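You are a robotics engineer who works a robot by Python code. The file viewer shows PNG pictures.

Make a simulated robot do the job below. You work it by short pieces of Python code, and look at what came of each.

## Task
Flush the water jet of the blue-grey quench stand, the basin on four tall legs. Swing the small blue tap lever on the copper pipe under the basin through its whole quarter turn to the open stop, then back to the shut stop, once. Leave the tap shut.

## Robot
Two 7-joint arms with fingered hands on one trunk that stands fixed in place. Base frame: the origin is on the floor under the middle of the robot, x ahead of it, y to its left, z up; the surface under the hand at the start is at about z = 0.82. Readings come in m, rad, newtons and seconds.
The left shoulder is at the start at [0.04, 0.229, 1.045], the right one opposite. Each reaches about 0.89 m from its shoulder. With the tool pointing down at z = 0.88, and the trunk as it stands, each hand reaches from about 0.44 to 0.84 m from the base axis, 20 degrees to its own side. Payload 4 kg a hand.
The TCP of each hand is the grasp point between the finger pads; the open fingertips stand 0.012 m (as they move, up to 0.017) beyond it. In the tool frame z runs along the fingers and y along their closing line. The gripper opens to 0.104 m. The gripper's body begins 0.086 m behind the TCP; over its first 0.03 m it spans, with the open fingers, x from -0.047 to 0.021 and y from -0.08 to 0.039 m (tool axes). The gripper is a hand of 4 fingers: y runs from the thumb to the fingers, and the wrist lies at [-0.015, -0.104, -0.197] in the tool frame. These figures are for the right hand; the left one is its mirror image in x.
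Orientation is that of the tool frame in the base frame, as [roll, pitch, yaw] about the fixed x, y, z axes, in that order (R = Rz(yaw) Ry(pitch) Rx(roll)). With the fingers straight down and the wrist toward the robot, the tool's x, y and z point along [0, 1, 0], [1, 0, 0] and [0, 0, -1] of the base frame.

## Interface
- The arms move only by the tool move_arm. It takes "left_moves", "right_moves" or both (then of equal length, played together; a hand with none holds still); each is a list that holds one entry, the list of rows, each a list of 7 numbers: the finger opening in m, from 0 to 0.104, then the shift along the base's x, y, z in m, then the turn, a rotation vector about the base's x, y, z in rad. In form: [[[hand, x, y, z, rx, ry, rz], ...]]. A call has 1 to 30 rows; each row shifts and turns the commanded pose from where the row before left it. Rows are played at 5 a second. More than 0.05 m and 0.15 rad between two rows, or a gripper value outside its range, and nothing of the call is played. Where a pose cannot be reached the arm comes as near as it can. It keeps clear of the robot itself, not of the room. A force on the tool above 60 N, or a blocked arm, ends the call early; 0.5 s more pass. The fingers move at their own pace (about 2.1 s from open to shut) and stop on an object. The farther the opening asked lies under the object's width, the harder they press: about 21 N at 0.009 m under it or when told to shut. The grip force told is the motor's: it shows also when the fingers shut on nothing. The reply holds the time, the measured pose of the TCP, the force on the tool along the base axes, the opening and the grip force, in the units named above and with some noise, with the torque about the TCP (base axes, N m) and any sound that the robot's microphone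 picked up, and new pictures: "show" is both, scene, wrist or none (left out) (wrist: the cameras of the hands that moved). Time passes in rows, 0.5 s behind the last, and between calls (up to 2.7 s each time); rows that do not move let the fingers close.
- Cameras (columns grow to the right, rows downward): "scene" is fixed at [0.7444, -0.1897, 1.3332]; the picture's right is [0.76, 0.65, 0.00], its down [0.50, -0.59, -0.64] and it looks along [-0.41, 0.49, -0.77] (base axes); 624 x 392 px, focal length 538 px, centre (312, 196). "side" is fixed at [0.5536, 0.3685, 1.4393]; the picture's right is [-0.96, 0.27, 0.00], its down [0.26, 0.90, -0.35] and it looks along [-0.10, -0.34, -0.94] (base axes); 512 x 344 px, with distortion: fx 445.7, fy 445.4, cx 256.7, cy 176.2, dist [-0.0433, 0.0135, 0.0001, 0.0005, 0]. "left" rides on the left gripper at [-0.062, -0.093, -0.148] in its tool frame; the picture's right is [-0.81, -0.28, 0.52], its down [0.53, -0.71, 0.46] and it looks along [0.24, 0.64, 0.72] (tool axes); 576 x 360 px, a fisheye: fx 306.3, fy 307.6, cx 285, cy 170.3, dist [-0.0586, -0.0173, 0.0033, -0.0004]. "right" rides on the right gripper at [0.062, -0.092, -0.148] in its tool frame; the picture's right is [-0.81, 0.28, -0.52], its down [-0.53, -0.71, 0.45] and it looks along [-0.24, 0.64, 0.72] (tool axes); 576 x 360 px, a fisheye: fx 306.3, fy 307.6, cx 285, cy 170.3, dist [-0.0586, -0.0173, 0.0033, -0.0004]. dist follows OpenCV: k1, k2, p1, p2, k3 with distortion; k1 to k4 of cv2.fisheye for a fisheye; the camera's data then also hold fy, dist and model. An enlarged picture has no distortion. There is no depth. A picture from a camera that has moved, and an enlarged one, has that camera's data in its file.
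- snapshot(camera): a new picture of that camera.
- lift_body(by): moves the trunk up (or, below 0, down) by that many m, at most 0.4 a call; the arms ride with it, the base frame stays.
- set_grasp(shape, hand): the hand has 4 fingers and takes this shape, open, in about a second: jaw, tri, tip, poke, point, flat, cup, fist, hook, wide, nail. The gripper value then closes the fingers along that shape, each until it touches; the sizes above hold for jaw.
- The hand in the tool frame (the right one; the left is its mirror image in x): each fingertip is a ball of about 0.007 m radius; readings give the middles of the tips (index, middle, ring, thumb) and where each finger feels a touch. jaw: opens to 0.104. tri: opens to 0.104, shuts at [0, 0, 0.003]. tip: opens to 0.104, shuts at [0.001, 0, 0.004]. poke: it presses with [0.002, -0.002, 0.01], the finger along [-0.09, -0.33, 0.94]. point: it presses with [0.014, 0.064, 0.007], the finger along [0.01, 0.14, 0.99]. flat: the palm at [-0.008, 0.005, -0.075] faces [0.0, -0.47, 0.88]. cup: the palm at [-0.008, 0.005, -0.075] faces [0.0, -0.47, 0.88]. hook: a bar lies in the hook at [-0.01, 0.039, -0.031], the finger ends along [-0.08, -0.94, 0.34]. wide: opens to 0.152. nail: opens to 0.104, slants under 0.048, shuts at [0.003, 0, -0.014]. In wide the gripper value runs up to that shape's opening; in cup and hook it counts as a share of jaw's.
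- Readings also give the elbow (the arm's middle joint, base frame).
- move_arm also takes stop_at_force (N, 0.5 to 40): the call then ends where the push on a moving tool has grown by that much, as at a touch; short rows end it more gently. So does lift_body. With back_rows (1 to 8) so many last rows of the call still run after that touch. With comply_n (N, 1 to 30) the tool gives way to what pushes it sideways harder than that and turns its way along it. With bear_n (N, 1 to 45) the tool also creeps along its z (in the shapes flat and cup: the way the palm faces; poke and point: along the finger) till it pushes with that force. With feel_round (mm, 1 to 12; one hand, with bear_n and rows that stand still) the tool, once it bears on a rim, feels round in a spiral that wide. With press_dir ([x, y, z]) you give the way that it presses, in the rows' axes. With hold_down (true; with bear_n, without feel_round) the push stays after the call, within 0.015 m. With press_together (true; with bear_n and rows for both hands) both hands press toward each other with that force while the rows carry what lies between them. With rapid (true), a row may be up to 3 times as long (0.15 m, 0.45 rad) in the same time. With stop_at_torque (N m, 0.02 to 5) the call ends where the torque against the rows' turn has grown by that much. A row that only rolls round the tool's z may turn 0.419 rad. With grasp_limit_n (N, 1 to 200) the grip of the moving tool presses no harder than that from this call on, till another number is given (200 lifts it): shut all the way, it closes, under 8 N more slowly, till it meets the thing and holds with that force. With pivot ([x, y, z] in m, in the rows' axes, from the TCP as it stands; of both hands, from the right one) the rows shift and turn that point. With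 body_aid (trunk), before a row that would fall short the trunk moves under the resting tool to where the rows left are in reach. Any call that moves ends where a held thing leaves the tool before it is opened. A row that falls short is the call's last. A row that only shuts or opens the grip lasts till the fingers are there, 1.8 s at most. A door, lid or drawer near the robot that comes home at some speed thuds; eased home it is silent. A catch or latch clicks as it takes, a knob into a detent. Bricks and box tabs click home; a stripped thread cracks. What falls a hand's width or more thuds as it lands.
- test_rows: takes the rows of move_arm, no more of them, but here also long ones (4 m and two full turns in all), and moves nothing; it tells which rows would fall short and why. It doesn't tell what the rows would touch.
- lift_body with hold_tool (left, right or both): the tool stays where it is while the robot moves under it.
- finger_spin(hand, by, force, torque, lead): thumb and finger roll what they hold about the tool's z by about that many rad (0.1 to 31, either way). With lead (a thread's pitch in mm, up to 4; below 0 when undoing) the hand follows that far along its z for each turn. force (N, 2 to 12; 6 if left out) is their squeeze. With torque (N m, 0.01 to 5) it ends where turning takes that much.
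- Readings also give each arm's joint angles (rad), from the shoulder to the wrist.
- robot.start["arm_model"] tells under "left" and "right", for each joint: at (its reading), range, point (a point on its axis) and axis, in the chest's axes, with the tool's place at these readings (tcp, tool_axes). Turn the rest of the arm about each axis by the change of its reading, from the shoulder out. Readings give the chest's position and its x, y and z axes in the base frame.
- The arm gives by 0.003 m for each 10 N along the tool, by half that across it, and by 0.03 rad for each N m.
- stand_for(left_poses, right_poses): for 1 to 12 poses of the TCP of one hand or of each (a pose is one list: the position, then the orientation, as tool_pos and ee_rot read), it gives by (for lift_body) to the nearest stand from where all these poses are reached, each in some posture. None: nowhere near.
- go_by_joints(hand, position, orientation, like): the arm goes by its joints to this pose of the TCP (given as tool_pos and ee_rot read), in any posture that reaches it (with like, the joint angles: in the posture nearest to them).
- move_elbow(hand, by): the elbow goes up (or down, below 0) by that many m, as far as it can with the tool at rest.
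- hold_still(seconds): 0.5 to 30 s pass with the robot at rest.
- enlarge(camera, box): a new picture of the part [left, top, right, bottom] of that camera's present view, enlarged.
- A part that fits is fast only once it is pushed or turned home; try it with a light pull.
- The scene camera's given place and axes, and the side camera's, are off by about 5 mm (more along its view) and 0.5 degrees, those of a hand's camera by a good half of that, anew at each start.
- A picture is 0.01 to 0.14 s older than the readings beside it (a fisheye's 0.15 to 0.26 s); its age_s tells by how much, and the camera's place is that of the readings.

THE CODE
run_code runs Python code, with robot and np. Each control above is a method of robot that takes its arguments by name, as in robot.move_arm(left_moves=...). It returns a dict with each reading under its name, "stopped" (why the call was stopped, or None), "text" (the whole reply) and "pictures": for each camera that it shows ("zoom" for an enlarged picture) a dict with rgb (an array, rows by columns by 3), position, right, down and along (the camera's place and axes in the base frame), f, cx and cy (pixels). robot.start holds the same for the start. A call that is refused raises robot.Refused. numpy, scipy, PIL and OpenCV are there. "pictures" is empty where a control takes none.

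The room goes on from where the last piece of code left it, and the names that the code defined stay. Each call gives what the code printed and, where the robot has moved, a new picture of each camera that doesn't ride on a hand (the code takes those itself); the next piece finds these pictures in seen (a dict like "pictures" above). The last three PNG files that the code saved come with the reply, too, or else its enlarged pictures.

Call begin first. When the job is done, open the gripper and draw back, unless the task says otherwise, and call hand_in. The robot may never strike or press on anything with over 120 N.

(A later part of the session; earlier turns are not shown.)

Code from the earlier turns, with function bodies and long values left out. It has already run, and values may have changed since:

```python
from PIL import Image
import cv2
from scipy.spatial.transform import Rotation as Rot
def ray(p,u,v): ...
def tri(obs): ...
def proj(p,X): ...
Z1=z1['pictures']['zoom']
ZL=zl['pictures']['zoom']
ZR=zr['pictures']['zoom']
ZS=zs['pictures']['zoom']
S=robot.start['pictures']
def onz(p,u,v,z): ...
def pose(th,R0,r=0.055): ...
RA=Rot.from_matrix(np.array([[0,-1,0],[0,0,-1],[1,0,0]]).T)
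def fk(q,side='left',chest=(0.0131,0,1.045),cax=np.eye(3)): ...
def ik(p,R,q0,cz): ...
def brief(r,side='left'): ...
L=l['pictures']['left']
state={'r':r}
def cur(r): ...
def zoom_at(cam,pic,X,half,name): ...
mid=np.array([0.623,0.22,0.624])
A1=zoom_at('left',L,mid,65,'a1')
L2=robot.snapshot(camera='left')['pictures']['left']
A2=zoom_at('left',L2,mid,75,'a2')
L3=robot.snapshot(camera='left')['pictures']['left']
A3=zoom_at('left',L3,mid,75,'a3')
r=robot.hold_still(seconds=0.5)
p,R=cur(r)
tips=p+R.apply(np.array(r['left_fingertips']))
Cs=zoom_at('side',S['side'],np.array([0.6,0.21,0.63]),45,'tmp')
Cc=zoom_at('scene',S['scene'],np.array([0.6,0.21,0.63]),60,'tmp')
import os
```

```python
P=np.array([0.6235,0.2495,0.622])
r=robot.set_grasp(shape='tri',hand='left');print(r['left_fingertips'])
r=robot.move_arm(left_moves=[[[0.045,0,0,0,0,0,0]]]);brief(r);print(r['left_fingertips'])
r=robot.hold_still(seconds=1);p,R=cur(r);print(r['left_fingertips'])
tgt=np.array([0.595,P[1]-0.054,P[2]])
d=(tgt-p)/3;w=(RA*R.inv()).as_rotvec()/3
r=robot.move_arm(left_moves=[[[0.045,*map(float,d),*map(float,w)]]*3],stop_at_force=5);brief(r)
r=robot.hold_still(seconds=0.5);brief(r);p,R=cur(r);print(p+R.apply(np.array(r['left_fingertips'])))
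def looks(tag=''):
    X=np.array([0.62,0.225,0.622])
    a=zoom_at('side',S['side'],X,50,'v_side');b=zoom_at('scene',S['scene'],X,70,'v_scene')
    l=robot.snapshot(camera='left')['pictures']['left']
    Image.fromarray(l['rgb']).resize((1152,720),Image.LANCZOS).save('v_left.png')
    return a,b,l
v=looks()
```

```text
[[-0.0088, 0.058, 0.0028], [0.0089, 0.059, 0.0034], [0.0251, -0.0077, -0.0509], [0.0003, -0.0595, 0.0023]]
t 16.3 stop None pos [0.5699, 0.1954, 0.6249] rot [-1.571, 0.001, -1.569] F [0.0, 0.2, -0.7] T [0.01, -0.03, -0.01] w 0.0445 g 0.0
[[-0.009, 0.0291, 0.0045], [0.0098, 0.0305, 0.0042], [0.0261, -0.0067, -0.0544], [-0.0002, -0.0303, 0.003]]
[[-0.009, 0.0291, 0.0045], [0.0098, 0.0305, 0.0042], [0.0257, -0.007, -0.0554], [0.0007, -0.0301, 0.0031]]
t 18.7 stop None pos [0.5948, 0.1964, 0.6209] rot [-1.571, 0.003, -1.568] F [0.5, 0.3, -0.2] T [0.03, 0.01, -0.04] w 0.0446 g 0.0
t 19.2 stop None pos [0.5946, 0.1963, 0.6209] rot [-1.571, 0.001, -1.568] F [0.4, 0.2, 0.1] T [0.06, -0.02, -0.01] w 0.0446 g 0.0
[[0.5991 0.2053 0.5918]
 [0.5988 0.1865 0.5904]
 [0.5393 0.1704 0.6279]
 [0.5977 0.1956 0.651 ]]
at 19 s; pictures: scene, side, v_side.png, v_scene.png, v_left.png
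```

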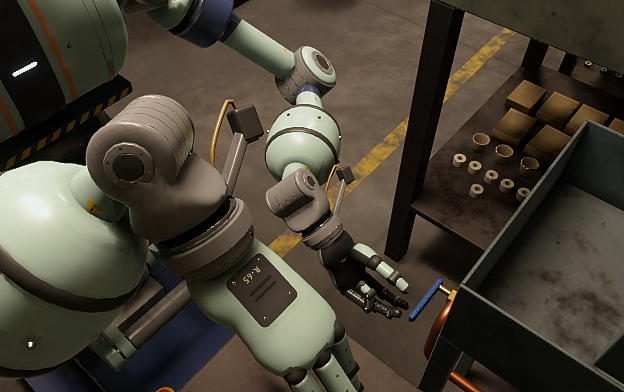

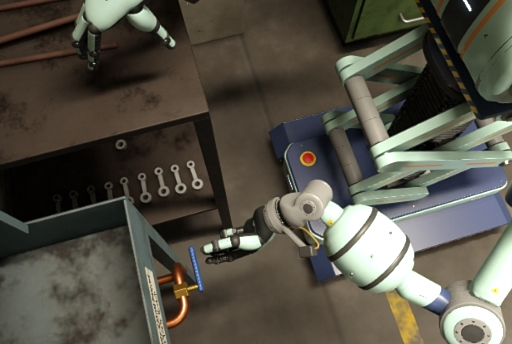

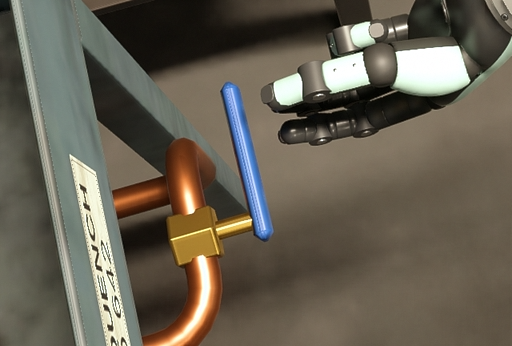

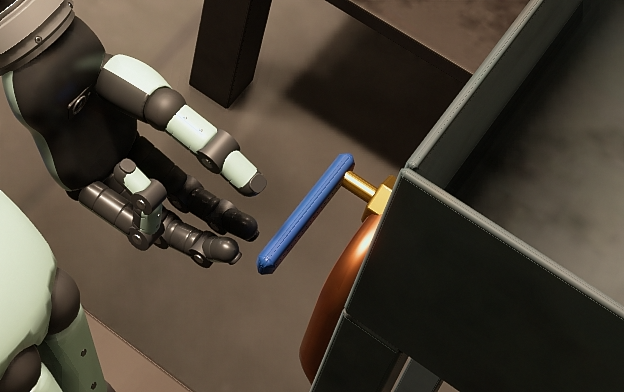

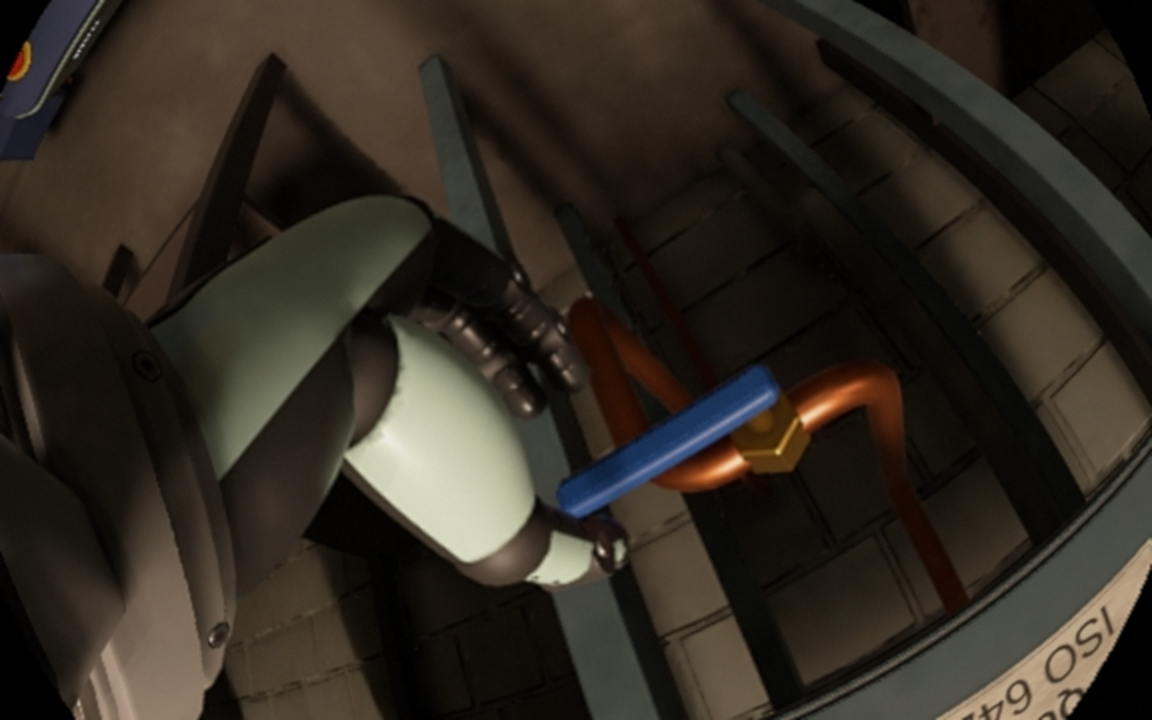

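```python
r=robot.move_arm(left_moves=[[[0.045,0.0066,0,0.0002,0,0,0]]*4],stop_at_force=4);brief(r)
r=robot.hold_still(seconds=0.5);brief(r)
r=robot.move_arm(left_moves=[[[0.0,0,0,0,0,0,0]]*2],grasp_limit_n=7);brief(r)
r=robot.hold_still(seconds=1.5);print(r['text'])
p,R=cur(r);print(p+R.apply(np.array(r['left_fingertips'])))
v=looks()
```

```text
t 20.8 stop None pos [0.6212, 0.1968, 0.6212] rot [-1.571, 0.002, -1.568] F [0.7, 0.4, -0.1] T [0.02, -0.01, -0.01] w 0.0446 g 0.0
t 21.3 stop None pos [0.6213, 0.1969, 0.6213] rot [-1.571, 0.002, -1.569] F [-0.1, -1.1, -0.4] T [-0.04, -0.03, 0.04] w 0.0446 g 0.0
t 24.1 stop None pos [0.6214, 0.1969, 0.621] rot [-1.571, 0.001, -1.569] F [0.8, -1.0, -0.1] T [-0.02, 0.06, -0.03] w 0.0121 g 6.8
time: 25.6
left_tool_pos: [0.6214, 0.1969, 0.6212]
left_ee_rot: [-1.572, 0.002, -1.568]
left_wrist_force: [-0.1, -0.3, 0.3]
left_mean force: [0.5, -0.36, -0.04]
left_ft_torque: [-0.01, 0.01, -0.03]
left_gripper_width: 0.0121
left_grip_force: 7.0
left_shape: tri
left_fingertips: [[-0.009, 0.0138, 0.004], [0.0082, 0.0138, 0.0039], [0.026, -0.0057, -0.0663], [0.0005, -0.0127, 0.0029]]
left_touch: [[-0.0088, 0.009, 0.0047], [0.0077, 0.0092, 0.0042], -, [-0.0006, -0.0075, 0.0034]]
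left_joint angles: [0.581, 0.667, -0.908, 1.941, 0.086, -1.204, -2.11]
left_elbow: [0.2111, 0.4217, 0.6944]
right_tool_pos: [0.6221, -0.0614, 0.8993]
right_ee_rot: [-3.139, -0.001, 1.571]
right_wrist_force: [0.0, 0.3, 0.8]
right_mean force: [-0.12, -0.31, -0.17]
right_ft_torque: [-0.02, 0.0, -0.01]
right_gripper_width: 0.1038
right_grip_force: 0.0
right_shape: jaw
right_fingertips: [[0.0063, 0.0578, 0.0019], [-0.0104, 0.0592, 0.0039], [-0.0282, 0.0589, 0.0003], [0.0003, -0.0589, 0.0016]]
right_joint angles: [1.457, 0.246, -0.834, 1.529, 0.75, -1.904, 0.846]
right_elbow: [0.3789, -0.2923, 0.908]
trunk travel left (down, up): [-0.13, 0.377]
chest position: [0.0135, 0.001, 0.9265]
chest axes: [[0.9999, 0.0, -0.014], [0.0, 1.0, 0.0], [0.014, 0.0, 0.9999]]
[[0.6254 0.2059 0.6074]
 [0.6253 0.1887 0.6074]
 [0.5552 0.1707 0.6269]
 [0.6243 0.1964 0.6339]]
at 26 s; pictures: scene, side, v_side.png, v_scene.png, v_left.png
```

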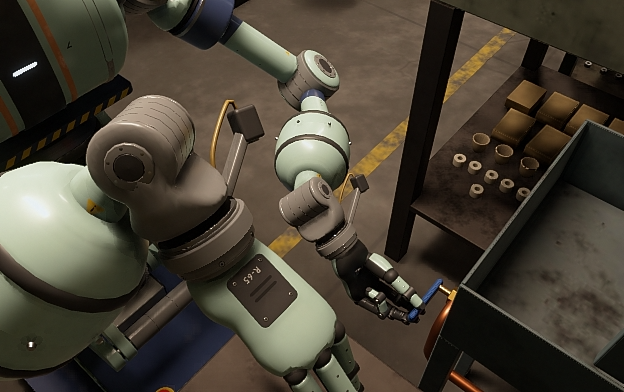

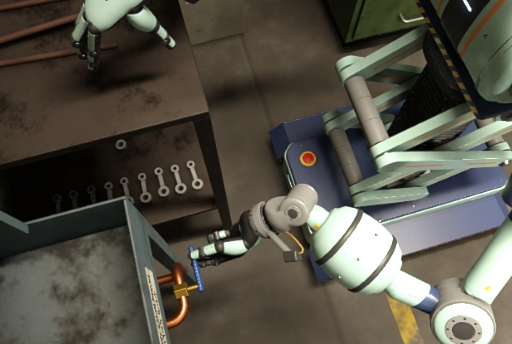

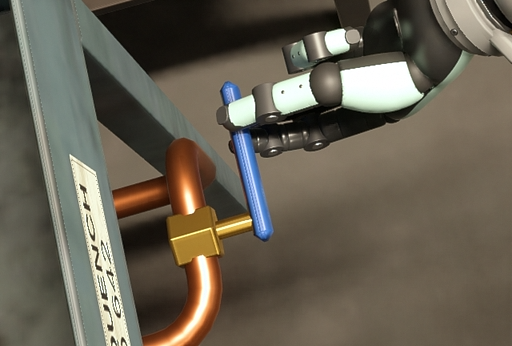

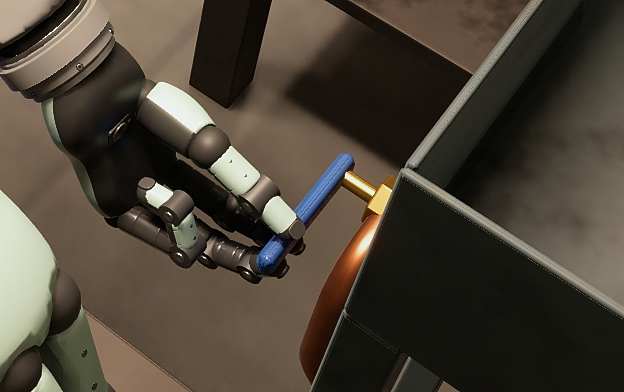

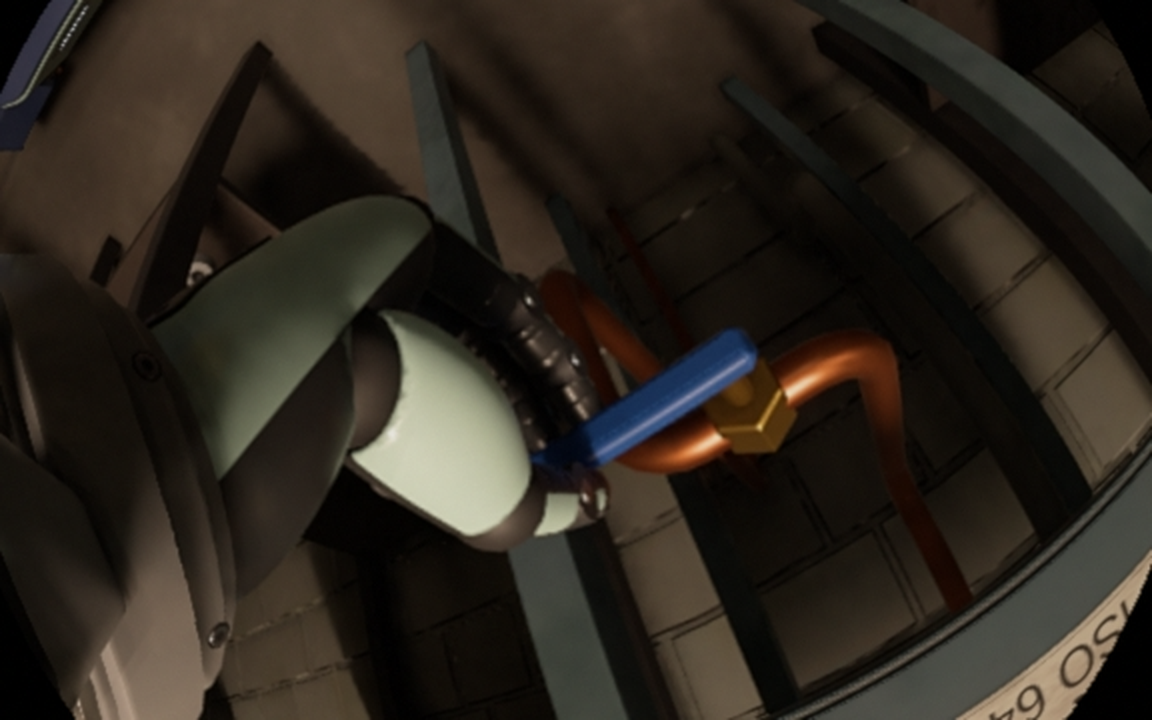

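```python
P=np.array([0.6235,0.2495,0.6206])
r=robot.move_arm(left_moves=[[[0.0,0,0,0,0,0,0]]*3],grasp_limit_n=15);brief(r)
r=robot.hold_still(seconds=0.6);p0,R0=cur(r)
def ang(r):
    p,R=cur(r);return (R*R0.inv()).as_rotvec()[0]
def report(r):
    p,R=cur(r);F=np.array(r.get('left_mean force',r['left_wrist_force']));T=np.array(r['left_ft_torque'])
    rad=p-P;rad[0]=0;rr=np.linalg.norm(rad);er=rad/rr;et=np.cross([1,0,0],er)
    M=T[0]+np.cross(rad,F)[0]
    tp=np.array(r['left_fingertips'])
    print(f"t {r['time']} ang {np.degrees(ang(r)):.1f} posang {np.degrees(np.arctan2(-rad[2],-rad[1])):.1f} r {rr:.4f} x {p[0]:.4f} Ft {F@et:.1f} Fr {F@er:.1f} Fx {F[0]:.1f} Tx {T[0]:.2f} M {M:.2f} w {r['left_gripper_width']} g {r['left_grip_force']} tipy {tp[[0,1,3],1]} stop {r['stopped']}",[l for l in r['text'].split('\n') if 'sound' in l.lower() or 'heard' in l.lower()])
    return F@et,F@er,M
state['r']=r
def swing(dth,n=1,**kw):
    p,R=cur(state['r'])
    r=robot.move_arm(left_moves=[[[0.0,0,0,0,dth,0,0]]*n],pivot=[0.0,float(P[1]-p[1]),float(P[2]-p[2])],**kw)
    if r['stopped'] or 'sound' in r['text'].lower(): report(r)
    r2=robot.hold_still(seconds=0.5);state['r']=r2
    return (*report(r2),r['stopped'])
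report(r)
for i in range(6):
    Ft,Fr,M,st=swing(0.02)
    if abs(Ft)>5 or abs(M)>0.3: break
v=looks()
```

```text
t 26.3 stop None pos [0.6219, 0.1971, 0.6218] rot [-1.573, 0.003, -1.567] F [0.5, 1.5, 0.6] T [0.02, 0.07, -0.01] w 0.0118 g 14.4
t 26.9 ang 0.0 posang -1.6 r 0.0525 x 0.6219 Ft -0.2 Fr -2.0 Fx 1.2 Tx 0.02 M 0.01 w 0.0119 g 14.8 tipy [ 0.0132  0.0131 -0.0116] stop None []
t 27.9 ang 0.7 posang -1.2 r 0.0526 x 0.6220 Ft -0.0 Fr -3.2 Fx 0.7 Tx -0.01 M -0.01 w 0.0119 g 15.3 tipy [ 0.0132  0.0122 -0.0131] stop None []
t 28.8 ang 2.2 posang -0.9 r 0.0527 x 0.6221 Ft -0.5 Fr -2.4 Fx 0.8 Tx -0.06 M -0.08 w 0.012 g 14.7 tipy [ 0.0132  0.0118 -0.0131] stop None []
t 29.9 ang 3.2 posang 0.9 r 0.0529 x 0.6223 Ft -1.7 Fr -2.3 Fx -1.1 Tx -0.06 M -0.15 w 0.0098 g 15.0 tipy [ 0.0132  0.0126 -0.0131] stop None []
t 30.8 ang 4.1 posang 1.0 r 0.0530 x 0.6222 Ft -1.9 Fr -2.4 Fx -0.9 Tx -0.09 M -0.19 w 0.0097 g 14.5 tipy [ 0.0132  0.0126 -0.0131] stop None []
t 31.8 ang 5.4 posang 0.9 r 0.0538 x 0.6223 Ft -2.5 Fr -2.3 Fx -0.7 Tx -0.12 M -0.25 w 0.011 g 15.1 tipy [ 0.0132  0.0105 -0.0141] stop None []
t 32.7 ang 6.3 posang 1.2 r 0.0537 x 0.6223 Ft -4.4 Fr -1.8 Fx -0.6 Tx -0.12 M -0.36 w 0.0111 g 15.0 tipy [ 0.0132  0.0114 -0.0141] stop None []
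at 33 s; pictures: scene, side, v_side.png, v_scene.png, v_left.png
```

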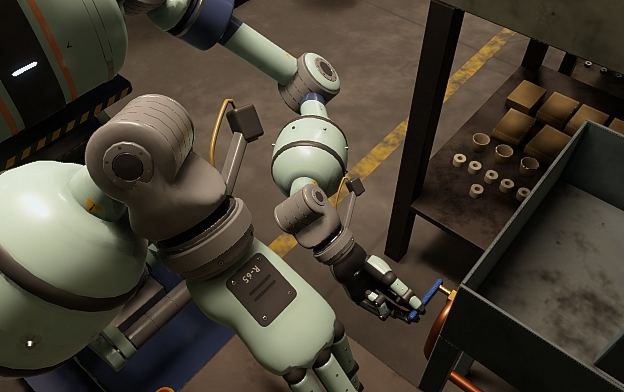

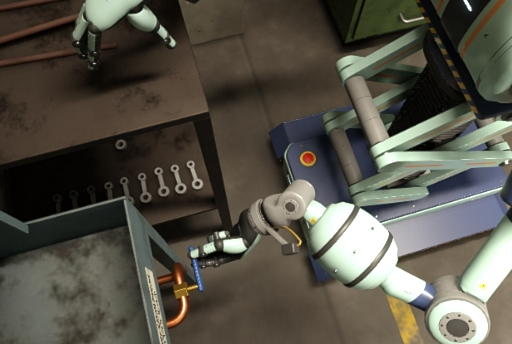

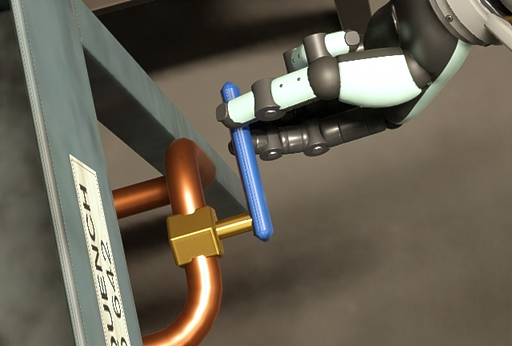

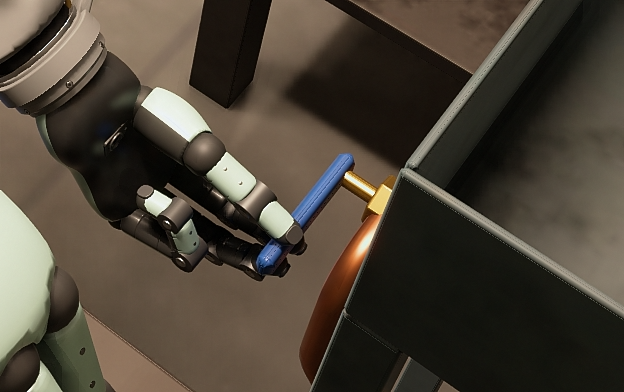

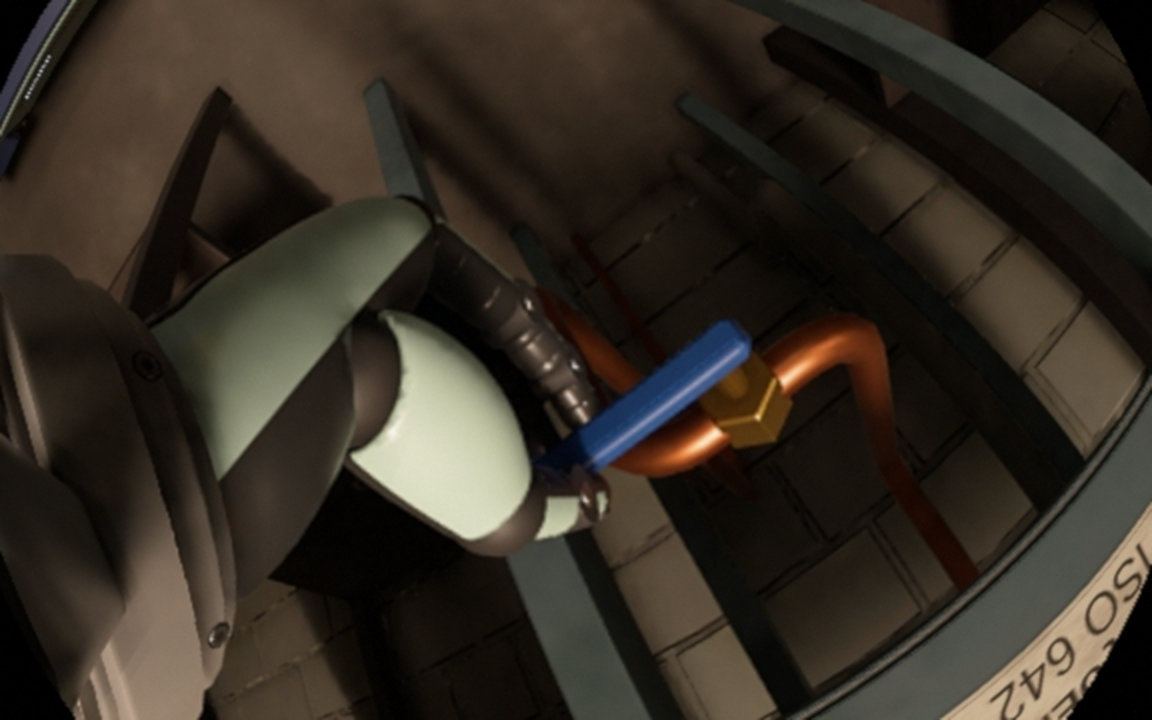

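```python
swing(-0.04,3)
for i in range(8):
    Ft,Fr,M,st=swing(-0.025)
    if abs(Ft)>6 or abs(M)>0.42: break
v=looks()
```

```text
t 34.2 ang -0.2 posang 1.6 r 0.0526 x 0.6216 Ft -0.1 Fr -2.3 Fx 0.1 Tx 0.00 M -0.00 w 0.0111 g 14.7 tipy [ 0.0132  0.0127 -0.0136] stop None []
t 35.2 ang -1.5 posang -1.8 r 0.0518 x 0.6225 Ft -0.4 Fr -2.8 Fx -0.2 Tx 0.00 M -0.02 w 0.0104 g 14.6 tipy [ 0.0133  0.0135 -0.0116] stop None []
t 36.2 ang -3.0 posang -2.6 r 0.0533 x 0.6209 Ft 2.9 Fr -3.6 Fx -0.9 Tx 0.01 M 0.16 w 0.0103 g 14.8 tipy [ 0.0133  0.0134 -0.0116] stop None []
t 37.2 ang -4.3 posang -5.2 r 0.0523 x 0.6225 Ft 1.9 Fr -2.9 Fx -0.5 Tx 0.02 M 0.12 w 0.0103 g 14.5 tipy [ 0.0133  0.0134 -0.0132] stop None []
t 38.4 ang -5.9 posang -8.2 r 0.0535 x 0.6209 Ft 2.4 Fr -3.1 Fx 1.9 Tx 0.04 M 0.17 w 0.0103 g 14.8 tipy [ 0.0133  0.0134 -0.0132] stop None []
t 39.3 ang -7.1 posang -8.3 r 0.0525 x 0.6203 Ft 1.8 Fr -3.1 Fx -1.0 Tx 0.00 M 0.09 w 0.0105 g 15.1 tipy [ 0.0133  0.0134 -0.0127] stop None []
t 40.4 ang -8.8 posang -9.7 r 0.0518 x 0.6222 Ft 2.0 Fr -3.6 Fx -0.9 Tx 0.00 M 0.10 w 0.0103 g 14.7 tipy [ 0.0132  0.0134 -0.0127] stop None []
t 41.4 ang -10.0 posang -11.2 r 0.0526 x 0.6215 Ft 3.1 Fr -2.0 Fx 0.1 Tx -0.02 M 0.14 w 0.0103 g 14.7 tipy [ 0.0132  0.0134 -0.0127] stop None []
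t 42.3 ang -11.5 posang -11.8 r 0.0535 x 0.6225 Ft 2.7 Fr -3.7 Fx -1.2 Tx 0.00 M 0.15 w 0.0103 g 14.7 tipy [ 0.0132  0.0134 -0.0127] stop None []
at 42 s; pictures: scene, side, v_side.png, v_scene.png, v_left.png
```

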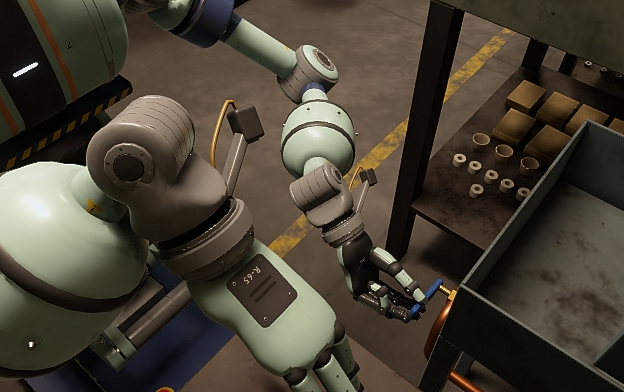

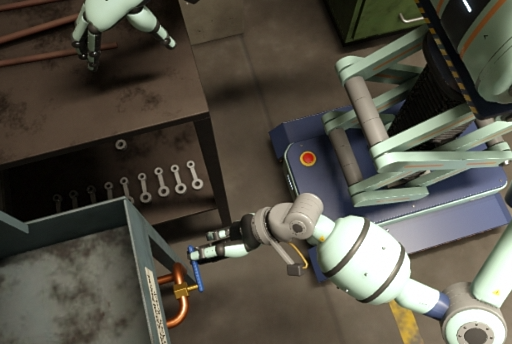

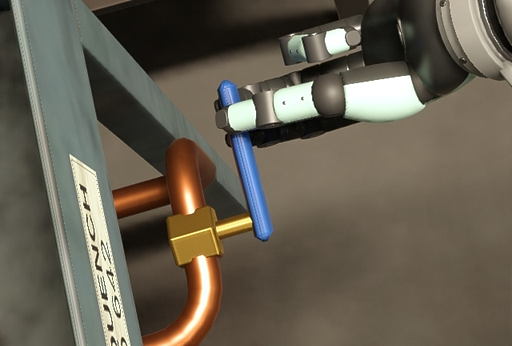

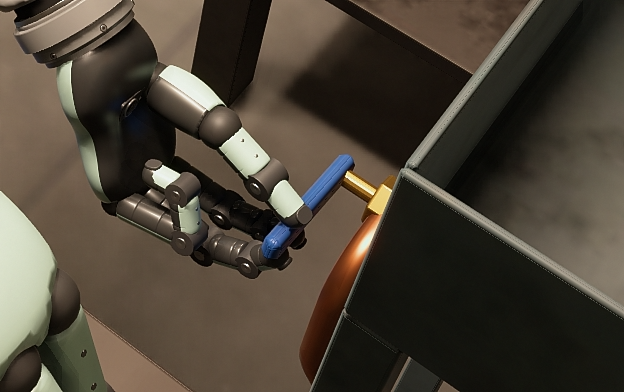

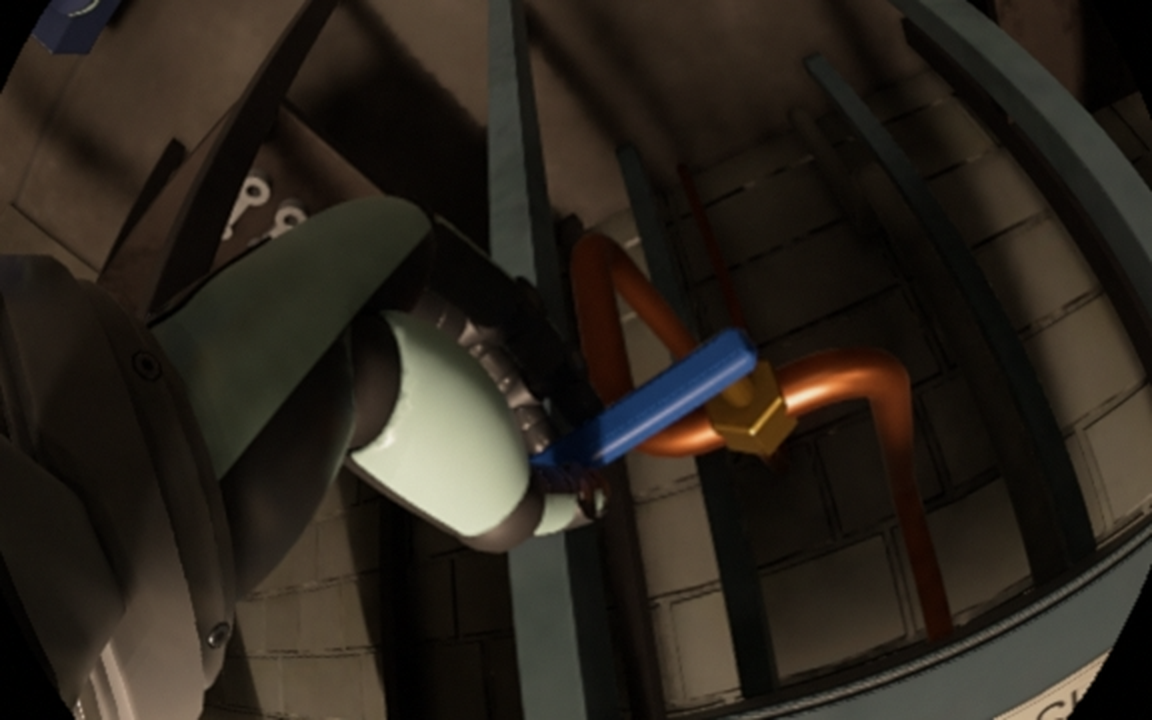

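```python
p,R=cur(state['r'])
rows=[];pp=p.copy()
for i in range(15):
    pn=P+Rot.from_rotvec([-0.1,0,0]).apply(pp-P);rows.append([0.0,*map(float,pn-pp),-0.1,0,0]);pp=pn
print(robot.test_rows(left_moves=[rows])['text'])
for i in range(8):
    Ft,Fr,M,st=swing(-0.05,3,stop_at_force=8)
    if st or abs(Ft)>7 or abs(M)>0.42 or abs(Fr)>9: break
print(state['r']['left_joint angles'],state['r']['left_elbow'],state['r'].get('left_touch'))
v=looks()
```

```text
every row is in reach
left fingertips at the last pose, as now bent (base frame): [[0.626, 0.243, 0.667], [0.627, 0.245, 0.685], [0.556, 0.264, 0.699], [0.625, 0.27, 0.673]]
t 44.0 ang -20.2 posang -22.4 r 0.0535 x 0.6208 Ft 2.4 Fr -4.3 Fx -1.2 Tx 0.00 M 0.13 w 0.0103 g 14.6 tipy [ 0.0132  0.0134 -0.0127] stop None []
t 45.5 ang -28.8 posang -29.3 r 0.0547 x 0.6222 Ft 2.4 Fr -3.8 Fx 0.1 Tx -0.03 M 0.10 w 0.0104 g 15.1 tipy [ 0.0132  0.013  -0.0127] stop None []
t 47.0 ang -37.6 posang -38.4 r 0.0542 x 0.6218 Ft 3.1 Fr -3.5 Fx 0.0 Tx -0.06 M 0.11 w 0.0106 g 14.4 tipy [ 0.0132  0.0123 -0.0127] stop None []
t 48.6 ang -46.2 posang -47.4 r 0.0536 x 0.6224 Ft 1.9 Fr -2.1 Fx -0.6 Tx -0.01 M 0.09 w 0.011 g 15.1 tipy [ 0.0132  0.0123 -0.0127] stop None []
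t 50.1 ang -54.4 posang -56.3 r 0.0539 x 0.6219 Ft 2.6 Fr -2.4 Fx -0.2 Tx -0.04 M 0.10 w 0.0109 g 15.6 tipy [ 0.0132  0.0123 -0.0127] stop None []
t 51.8 ang -63.0 posang -64.5 r 0.0539 x 0.6229 Ft 2.5 Fr -1.2 Fx -0.5 Tx -0.07 M 0.06 w 0.0109 g 14.6 tipy [ 0.0132  0.0123 -0.0127] stop None []
t 53.3 ang -71.4 posang -74.0 r 0.0535 x 0.6216 Ft 2.7 Fr -0.6 Fx 0.1 Tx -0.05 M 0.09 w 0.0109 g 15.1 tipy [ 0.0132  0.0123 -0.0127] stop None []
t 54.8 ang -80.4 posang -82.2 r 0.0544 x 0.6210 Ft 2.5 Fr -2.8 Fx 2.3 Tx -0.02 M 0.12 w 0.0109 g 14.8 tipy [ 0.0132  0.0123 -0.0127] stop None []
[0.478, 1.021, -0.812, 1.85, 1.204, 0.007, -1.887] [0.1501, 0.5101, 0.757] [[-0.0088, 0.0076, 0.0047], [0.0077, 0.0081, 0.004], None, [-0.0008, -0.0085, 0.0032]]
at 55 s; pictures: scene, side, v_side.png, v_scene.png, v_left.png
```

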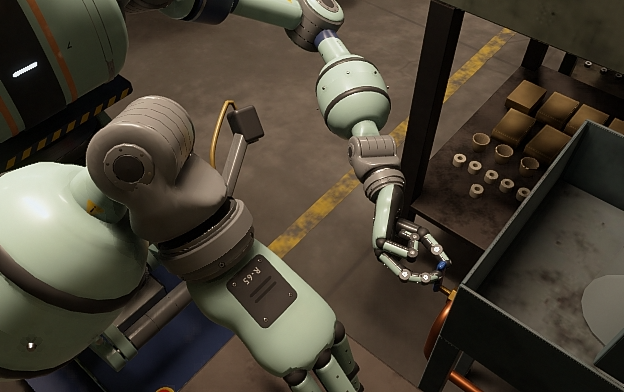

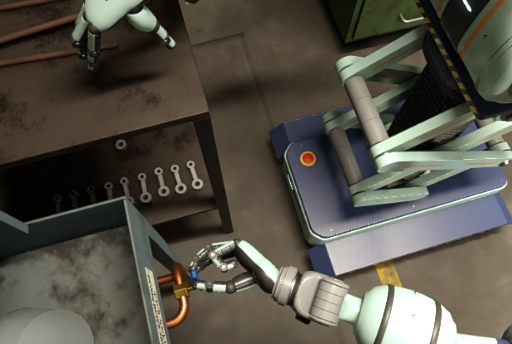

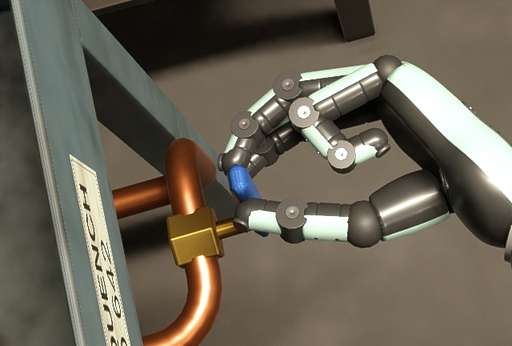

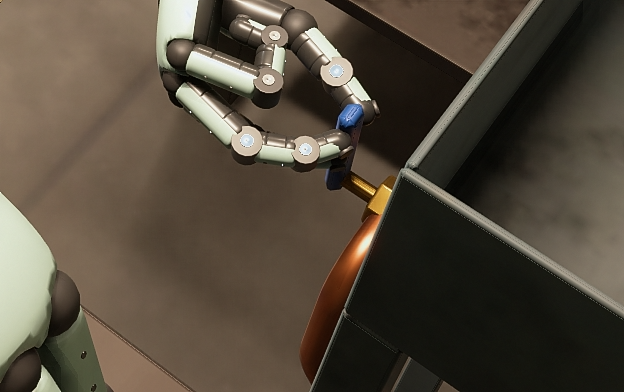

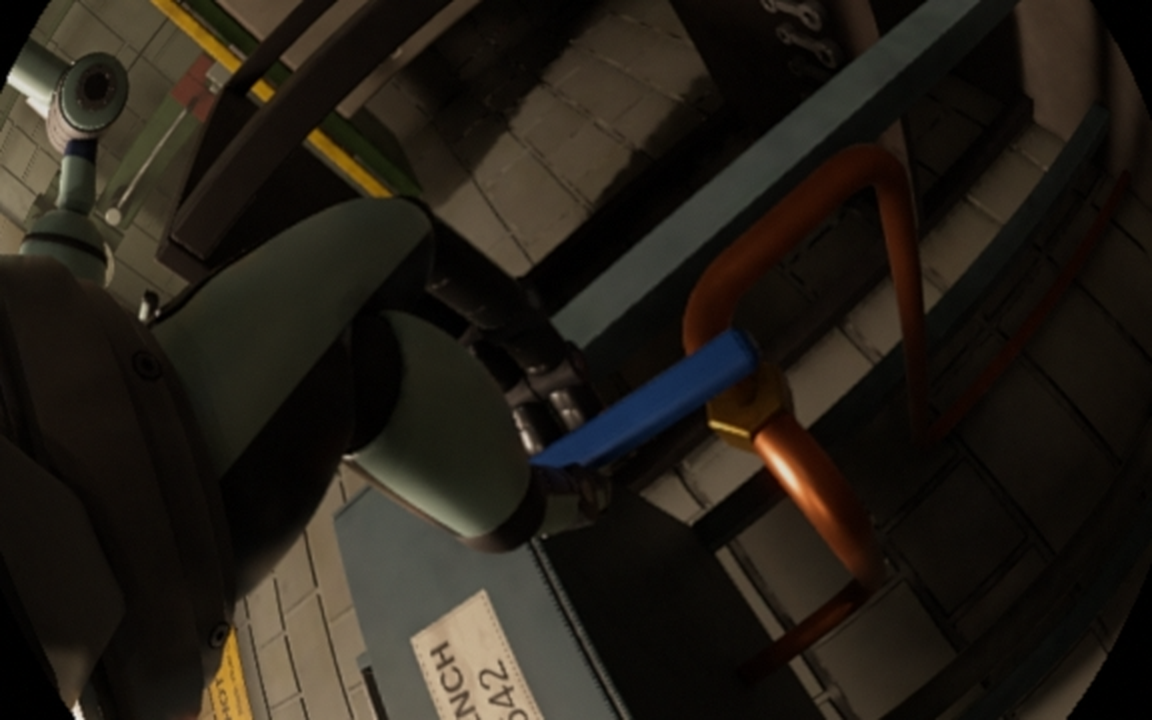

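```python
swing(-0.04,2,stop_at_force=6)
for i in range(9):
    Ft,Fr,M,st=swing(-0.025)
    if st or abs(Ft)>7 or abs(M)>0.40 or abs(Fr)>9: break
print(state['r']['left_joint angles'],state['r']['left_elbow'],state['r'].get('left_touch'))
v=looks()
def overlay(z,angles,name):
    im=z['rgb'].copy()
    for a,c in angles:
        e=np.array([0,-np.cos(np.radians(a)),np.sin(np.radians(a))])
        uv=proj(z,np.array([P-0.01*e,P+0.0745*e]))
        cv2.line(im,tuple(int(x) for x in uv[0]),tuple(int(x) for x in uv[1]),c,1,cv2.LINE_AA)
    Image.fromarray(im).save(name+'.png')
```

```text
t 56.1 ang -85.0 posang -86.7 r 0.0536 x 0.6227 Ft 1.4 Fr -2.2 Fx 0.3 Tx -0.02 M 0.06 w 0.0109 g 15.0 tipy [ 0.0132  0.0123 -0.0127] stop None []
t 57.1 ang -86.5 posang -88.6 r 0.0533 x 0.6219 Ft 2.6 Fr -2.4 Fx 0.4 Tx -0.03 M 0.11 w 0.0109 g 14.8 tipy [ 0.0132  0.0123 -0.0127] stop None []
t 58.4 ang -87.5 posang -89.3 r 0.0539 x 0.6214 Ft 2.5 Fr -2.9 Fx 0.1 Tx -0.04 M 0.09 w 0.0109 g 14.9 tipy [ 0.0132  0.0123 -0.0127] stop None []
t 59.3 ang -88.9 posang -90.8 r 0.0529 x 0.6213 Ft 3.5 Fr -2.6 Fx 1.0 Tx 0.03 M 0.21 w 0.0109 g 14.6 tipy [ 0.0132  0.0123 -0.0127] stop None []
t 60.4 ang -90.5 posang -91.2 r 0.0530 x 0.6213 Ft 5.7 Fr -2.5 Fx 1.3 Tx 0.03 M 0.33 w 0.0115 g 14.4 tipy [ 0.0127  0.0133 -0.013 ] stop None []
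t 61.3 ang -91.9 posang -92.1 r 0.0538 x 0.6212 Ft 7.0 Fr -2.0 Fx 1.2 Tx -0.01 M 0.37 w 0.0115 g 14.9 tipy [ 0.0127  0.0133 -0.0122] stop None []
t 62.2 ang -93.1 posang -92.8 r 0.0525 x 0.6207 Ft 8.9 Fr -2.5 Fx 1.1 Tx 0.06 M 0.53 w 0.0104 g 15.2 tipy [ 0.0127  0.0139 -0.0118] stop None []
[0.693, 1.098, -1.161, 1.785, 1.19, 0.34, -1.611] [0.1696, 0.523, 0.795] [[-0.009, 0.0088, 0.0042], [0.0079, 0.01, 0.0054], None, [0.0002, -0.0074, 0.0033]]
at 62 s; pictures: scene, side, v_side.png, v_scene.png, v_left.png
```

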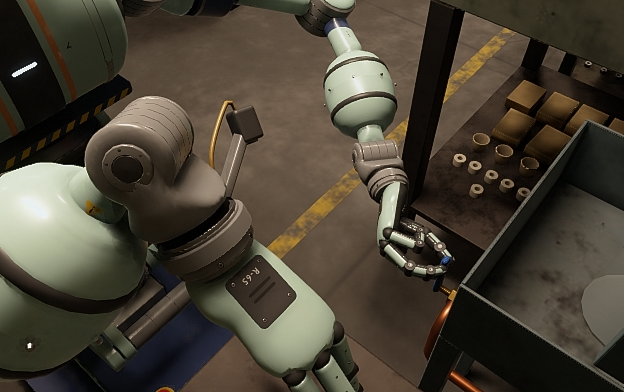

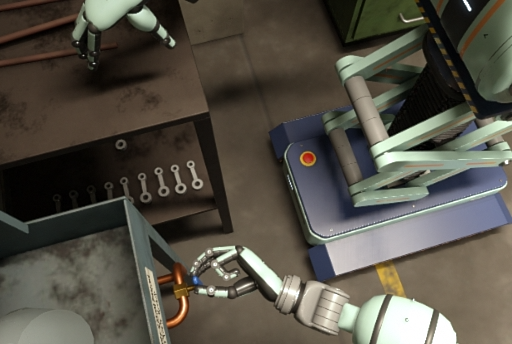

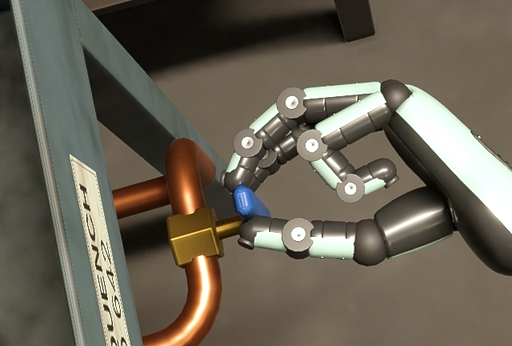

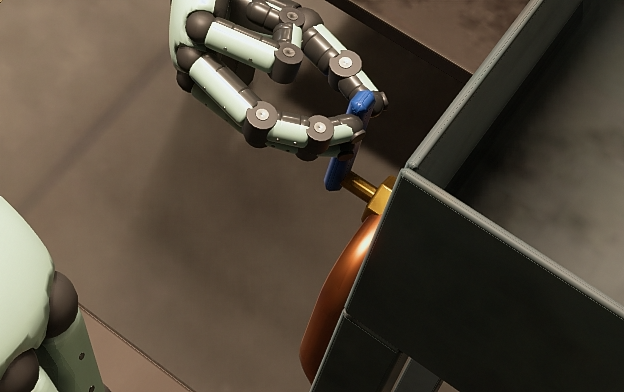

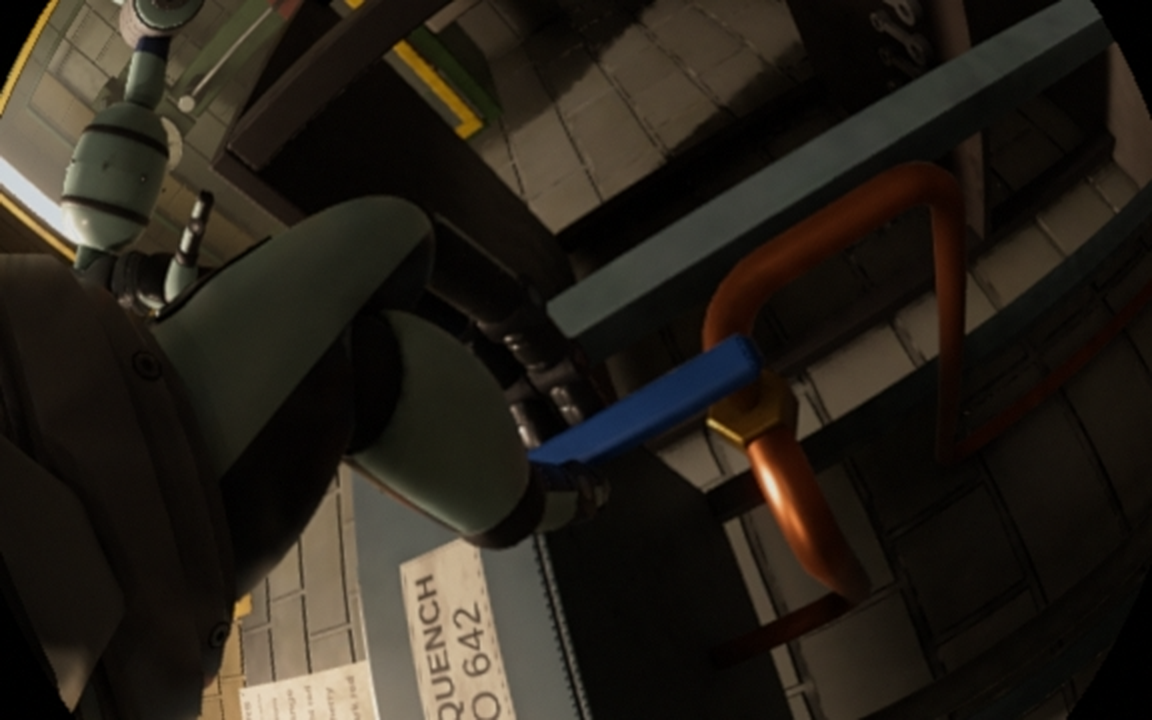

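```python
tp,e=tri([(v[0],241+3.6,201+1),(v[1],365+3.4,97+1.3)]);print('tip',tp,e,'angle',np.degrees(np.arctan2(tp[2]-P[2],-(tp[1]-P[1]))))
a=np.degrees(np.arctan2(tp[2]-P[2],-(tp[1]-P[1])))
if a>86:
    swing(0.04,2)
    for i in range(9):
        Ft,Fr,M,st=swing(0.05,3,stop_at_force=8)
        if st or abs(Ft)>7 or abs(M)>0.42 or abs(Fr)>9: break
    print(state['r']['left_joint angles'],state['r']['left_elbow'],state['r'].get('left_touch'))
    v=looks()
```

```text
tip [0.6238 0.249  0.6941] [0.0005 0.0005] angle 89.64162965617189
t 63.4 ang -89.0 posang -92.2 r 0.0549 x 0.6213 Ft 2.5 Fr -1.0 Fx -1.8 Tx 0.00 M 0.14 w 0.0102 g 15.4 tipy [ 0.0131  0.0135 -0.0128] stop None []
t 65.0 ang -80.4 posang -83.7 r 0.0529 x 0.6219 Ft -2.3 Fr -1.2 Fx 0.5 Tx 0.01 M -0.11 w 0.0099 g 14.7 tipy [ 0.0122  0.0111 -0.0138] stop None []
t 66.6 ang -71.9 posang -73.8 r 0.0529 x 0.6217 Ft -1.5 Fr -2.1 Fx -0.1 Tx -0.02 M -0.10 w 0.0097 g 14.6 tipy [ 0.0123  0.0111 -0.0141] stop None []
t 68.1 ang -63.3 posang -65.9 r 0.0542 x 0.6214 Ft -1.2 Fr -2.9 Fx -0.9 Tx -0.06 M -0.13 w 0.0098 g 14.8 tipy [ 0.0123  0.0111 -0.0141] stop None []
t 69.6 ang -54.7 posang -56.8 r 0.0522 x 0.6226 Ft -1.5 Fr -3.9 Fx -1.2 Tx -0.06 M -0.14 w 0.0097 g 15.4 tipy [ 0.0108  0.0111 -0.0145] stop None []
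t 71.1 ang -46.0 posang -48.6 r 0.0537 x 0.6214 Ft -1.2 Fr -4.0 Fx -1.4 Tx -0.09 M -0.16 w 0.0097 g 14.7 tipy [ 0.0108  0.0111 -0.0145] stop None []
t 72.7 ang -37.5 posang -40.5 r 0.0545 x 0.6216 Ft -0.5 Fr -3.5 Fx -0.0 Tx -0.04 M -0.07 w 0.0098 g 15.3 tipy [ 0.0108  0.0115 -0.0145] stop None []
t 74.3 ang -28.7 posang -31.3 r 0.0535 x 0.6209 Ft -0.3 Fr -4.0 Fx -1.7 Tx -0.09 M -0.11 w 0.0098 g 14.9 tipy [ 0.0127  0.0115 -0.0145] stop None []
t 75.8 ang -20.3 posang -23.6 r 0.0528 x 0.6217 Ft 0.3 Fr -3.2 Fx -0.9 Tx -0.12 M -0.11 w 0.0097 g 15.5 tipy [ 0.0127  0.0115 -0.0145] stop None []
t 77.3 ang -12.0 posang -15.3 r 0.0546 x 0.6213 Ft -0.0 Fr -3.4 Fx -0.6 Tx -0.07 M -0.07 w 0.0097 g 15.5 tipy [ 0.0127  0.0115 -0.0145] stop None []
[0.504, 0.674, -0.757, 1.976, 0.206, -1.098, -2.093] [0.196, 0.4282, 0.6903] [[-0.0096, 0.0077, 0.0039], [0.0073, 0.007, 0.0034], None, [0.0013, -0.0088, 0.0032]]
at 77 s; pictures: scene, side, v_side.png, v_scene.png, v_left.png
```

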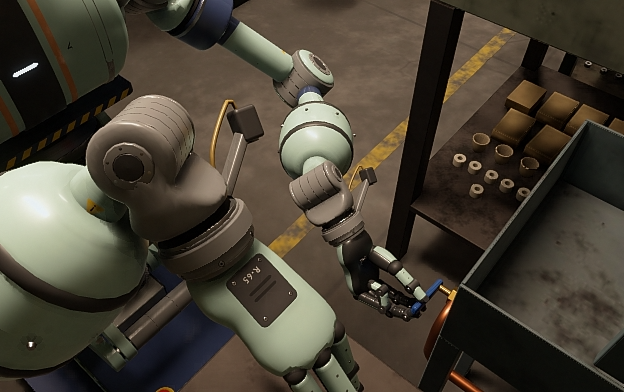

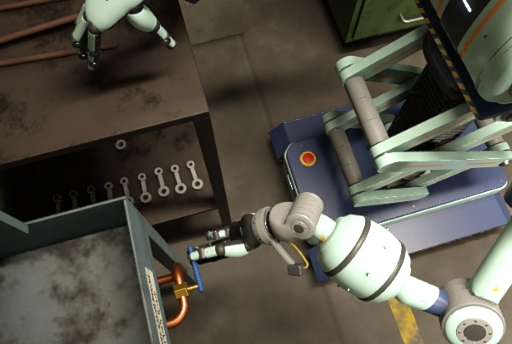

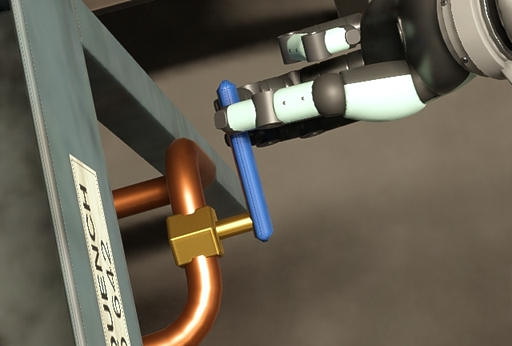

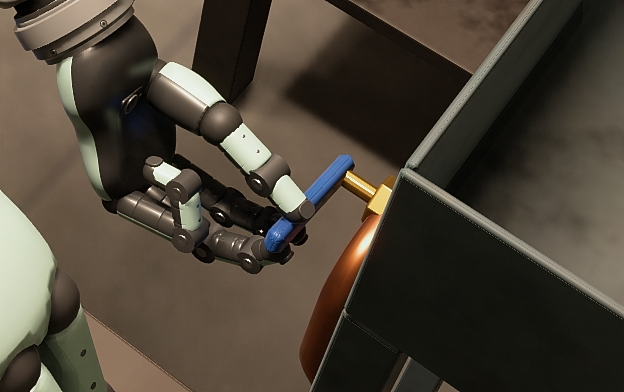

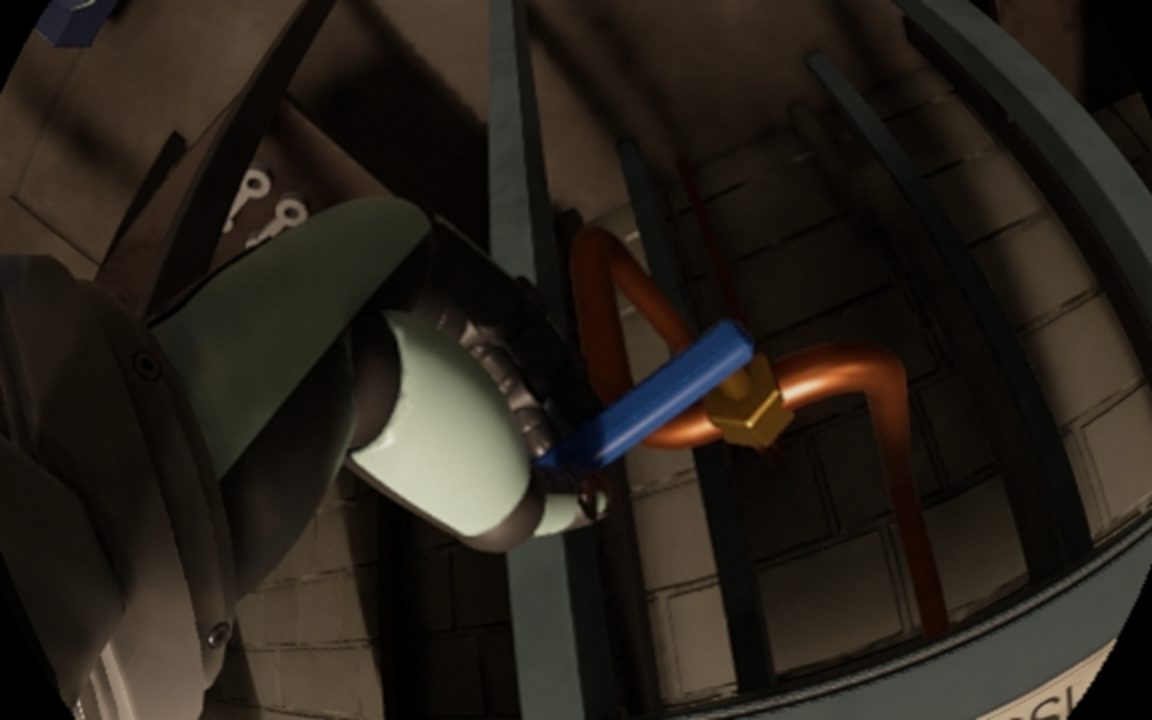

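```python
swing(0.045,3,stop_at_force=6)
for i in range(14):
    Ft,Fr,M,st=swing(0.025)
    if st or abs(Ft)>6 or abs(M)>0.38 or abs(Fr)>9: break
v=looks()
```

```text
t 78.8 ang -4.0 posang -6.3 r 0.0531 x 0.6223 Ft 0.5 Fr -4.2 Fx -1.0 Tx -0.11 M -0.09 w 0.0097 g 15.4 tipy [ 0.0127  0.0115 -0.0127] stop None []
t 79.8 ang -2.5 posang -5.7 r 0.0535 x 0.6219 Ft 0.0 Fr -3.4 Fx 0.1 Tx -0.11 M -0.11 w 0.0096 g 14.5 tipy [ 0.0127  0.0115 -0.0127] stop None []
t 80.8 ang -1.2 posang -5.0 r 0.0520 x 0.6208 Ft 0.2 Fr -2.7 Fx -1.5 Tx -0.09 M -0.08 w 0.0096 g 15.0 tipy [ 0.0127  0.0115 -0.0127] stop None []
t 81.8 ang 0.2 posang -3.5 r 0.0541 x 0.6213 Ft 0.3 Fr -2.8 Fx 0.2 Tx -0.12 M -0.11 w 0.0096 g 15.3 tipy [ 0.0127  0.0115 -0.0127] stop None []
t 82.7 ang 1.6 posang -1.8 r 0.0535 x 0.6222 Ft -0.1 Fr -2.3 Fx -0.8 Tx -0.08 M -0.09 w 0.0096 g 14.3 tipy [ 0.0127  0.0115 -0.0127] stop None []
t 83.9 ang 3.0 posang 0.5 r 0.0537 x 0.6214 Ft 0.1 Fr -2.8 Fx -0.7 Tx -0.06 M -0.06 w 0.0097 g 15.4 tipy [ 0.0127  0.0115 -0.0127] stop None []
t 84.8 ang 4.3 posang 0.1 r 0.0532 x 0.6214 Ft -0.2 Fr -3.0 Fx 0.3 Tx -0.09 M -0.10 w 0.0097 g 14.8 tipy [ 0.0127  0.0115 -0.0127] stop None []
t 85.7 ang 5.9 posang 0.5 r 0.0532 x 0.6216 Ft -2.7 Fr -2.4 Fx -1.2 Tx -0.08 M -0.22 w 0.0097 g 14.4 tipy [ 0.0127  0.0116 -0.0143] stop None []
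t 86.7 ang 7.4 posang 1.7 r 0.0536 x 0.6215 Ft -4.4 Fr -3.1 Fx -2.0 Tx -0.15 M -0.39 w 0.0097 g 15.1 tipy [ 0.0127  0.0116 -0.0144] stop None []
at 87 s; pictures: scene, side, v_side.png, v_scene.png, v_left.png
```

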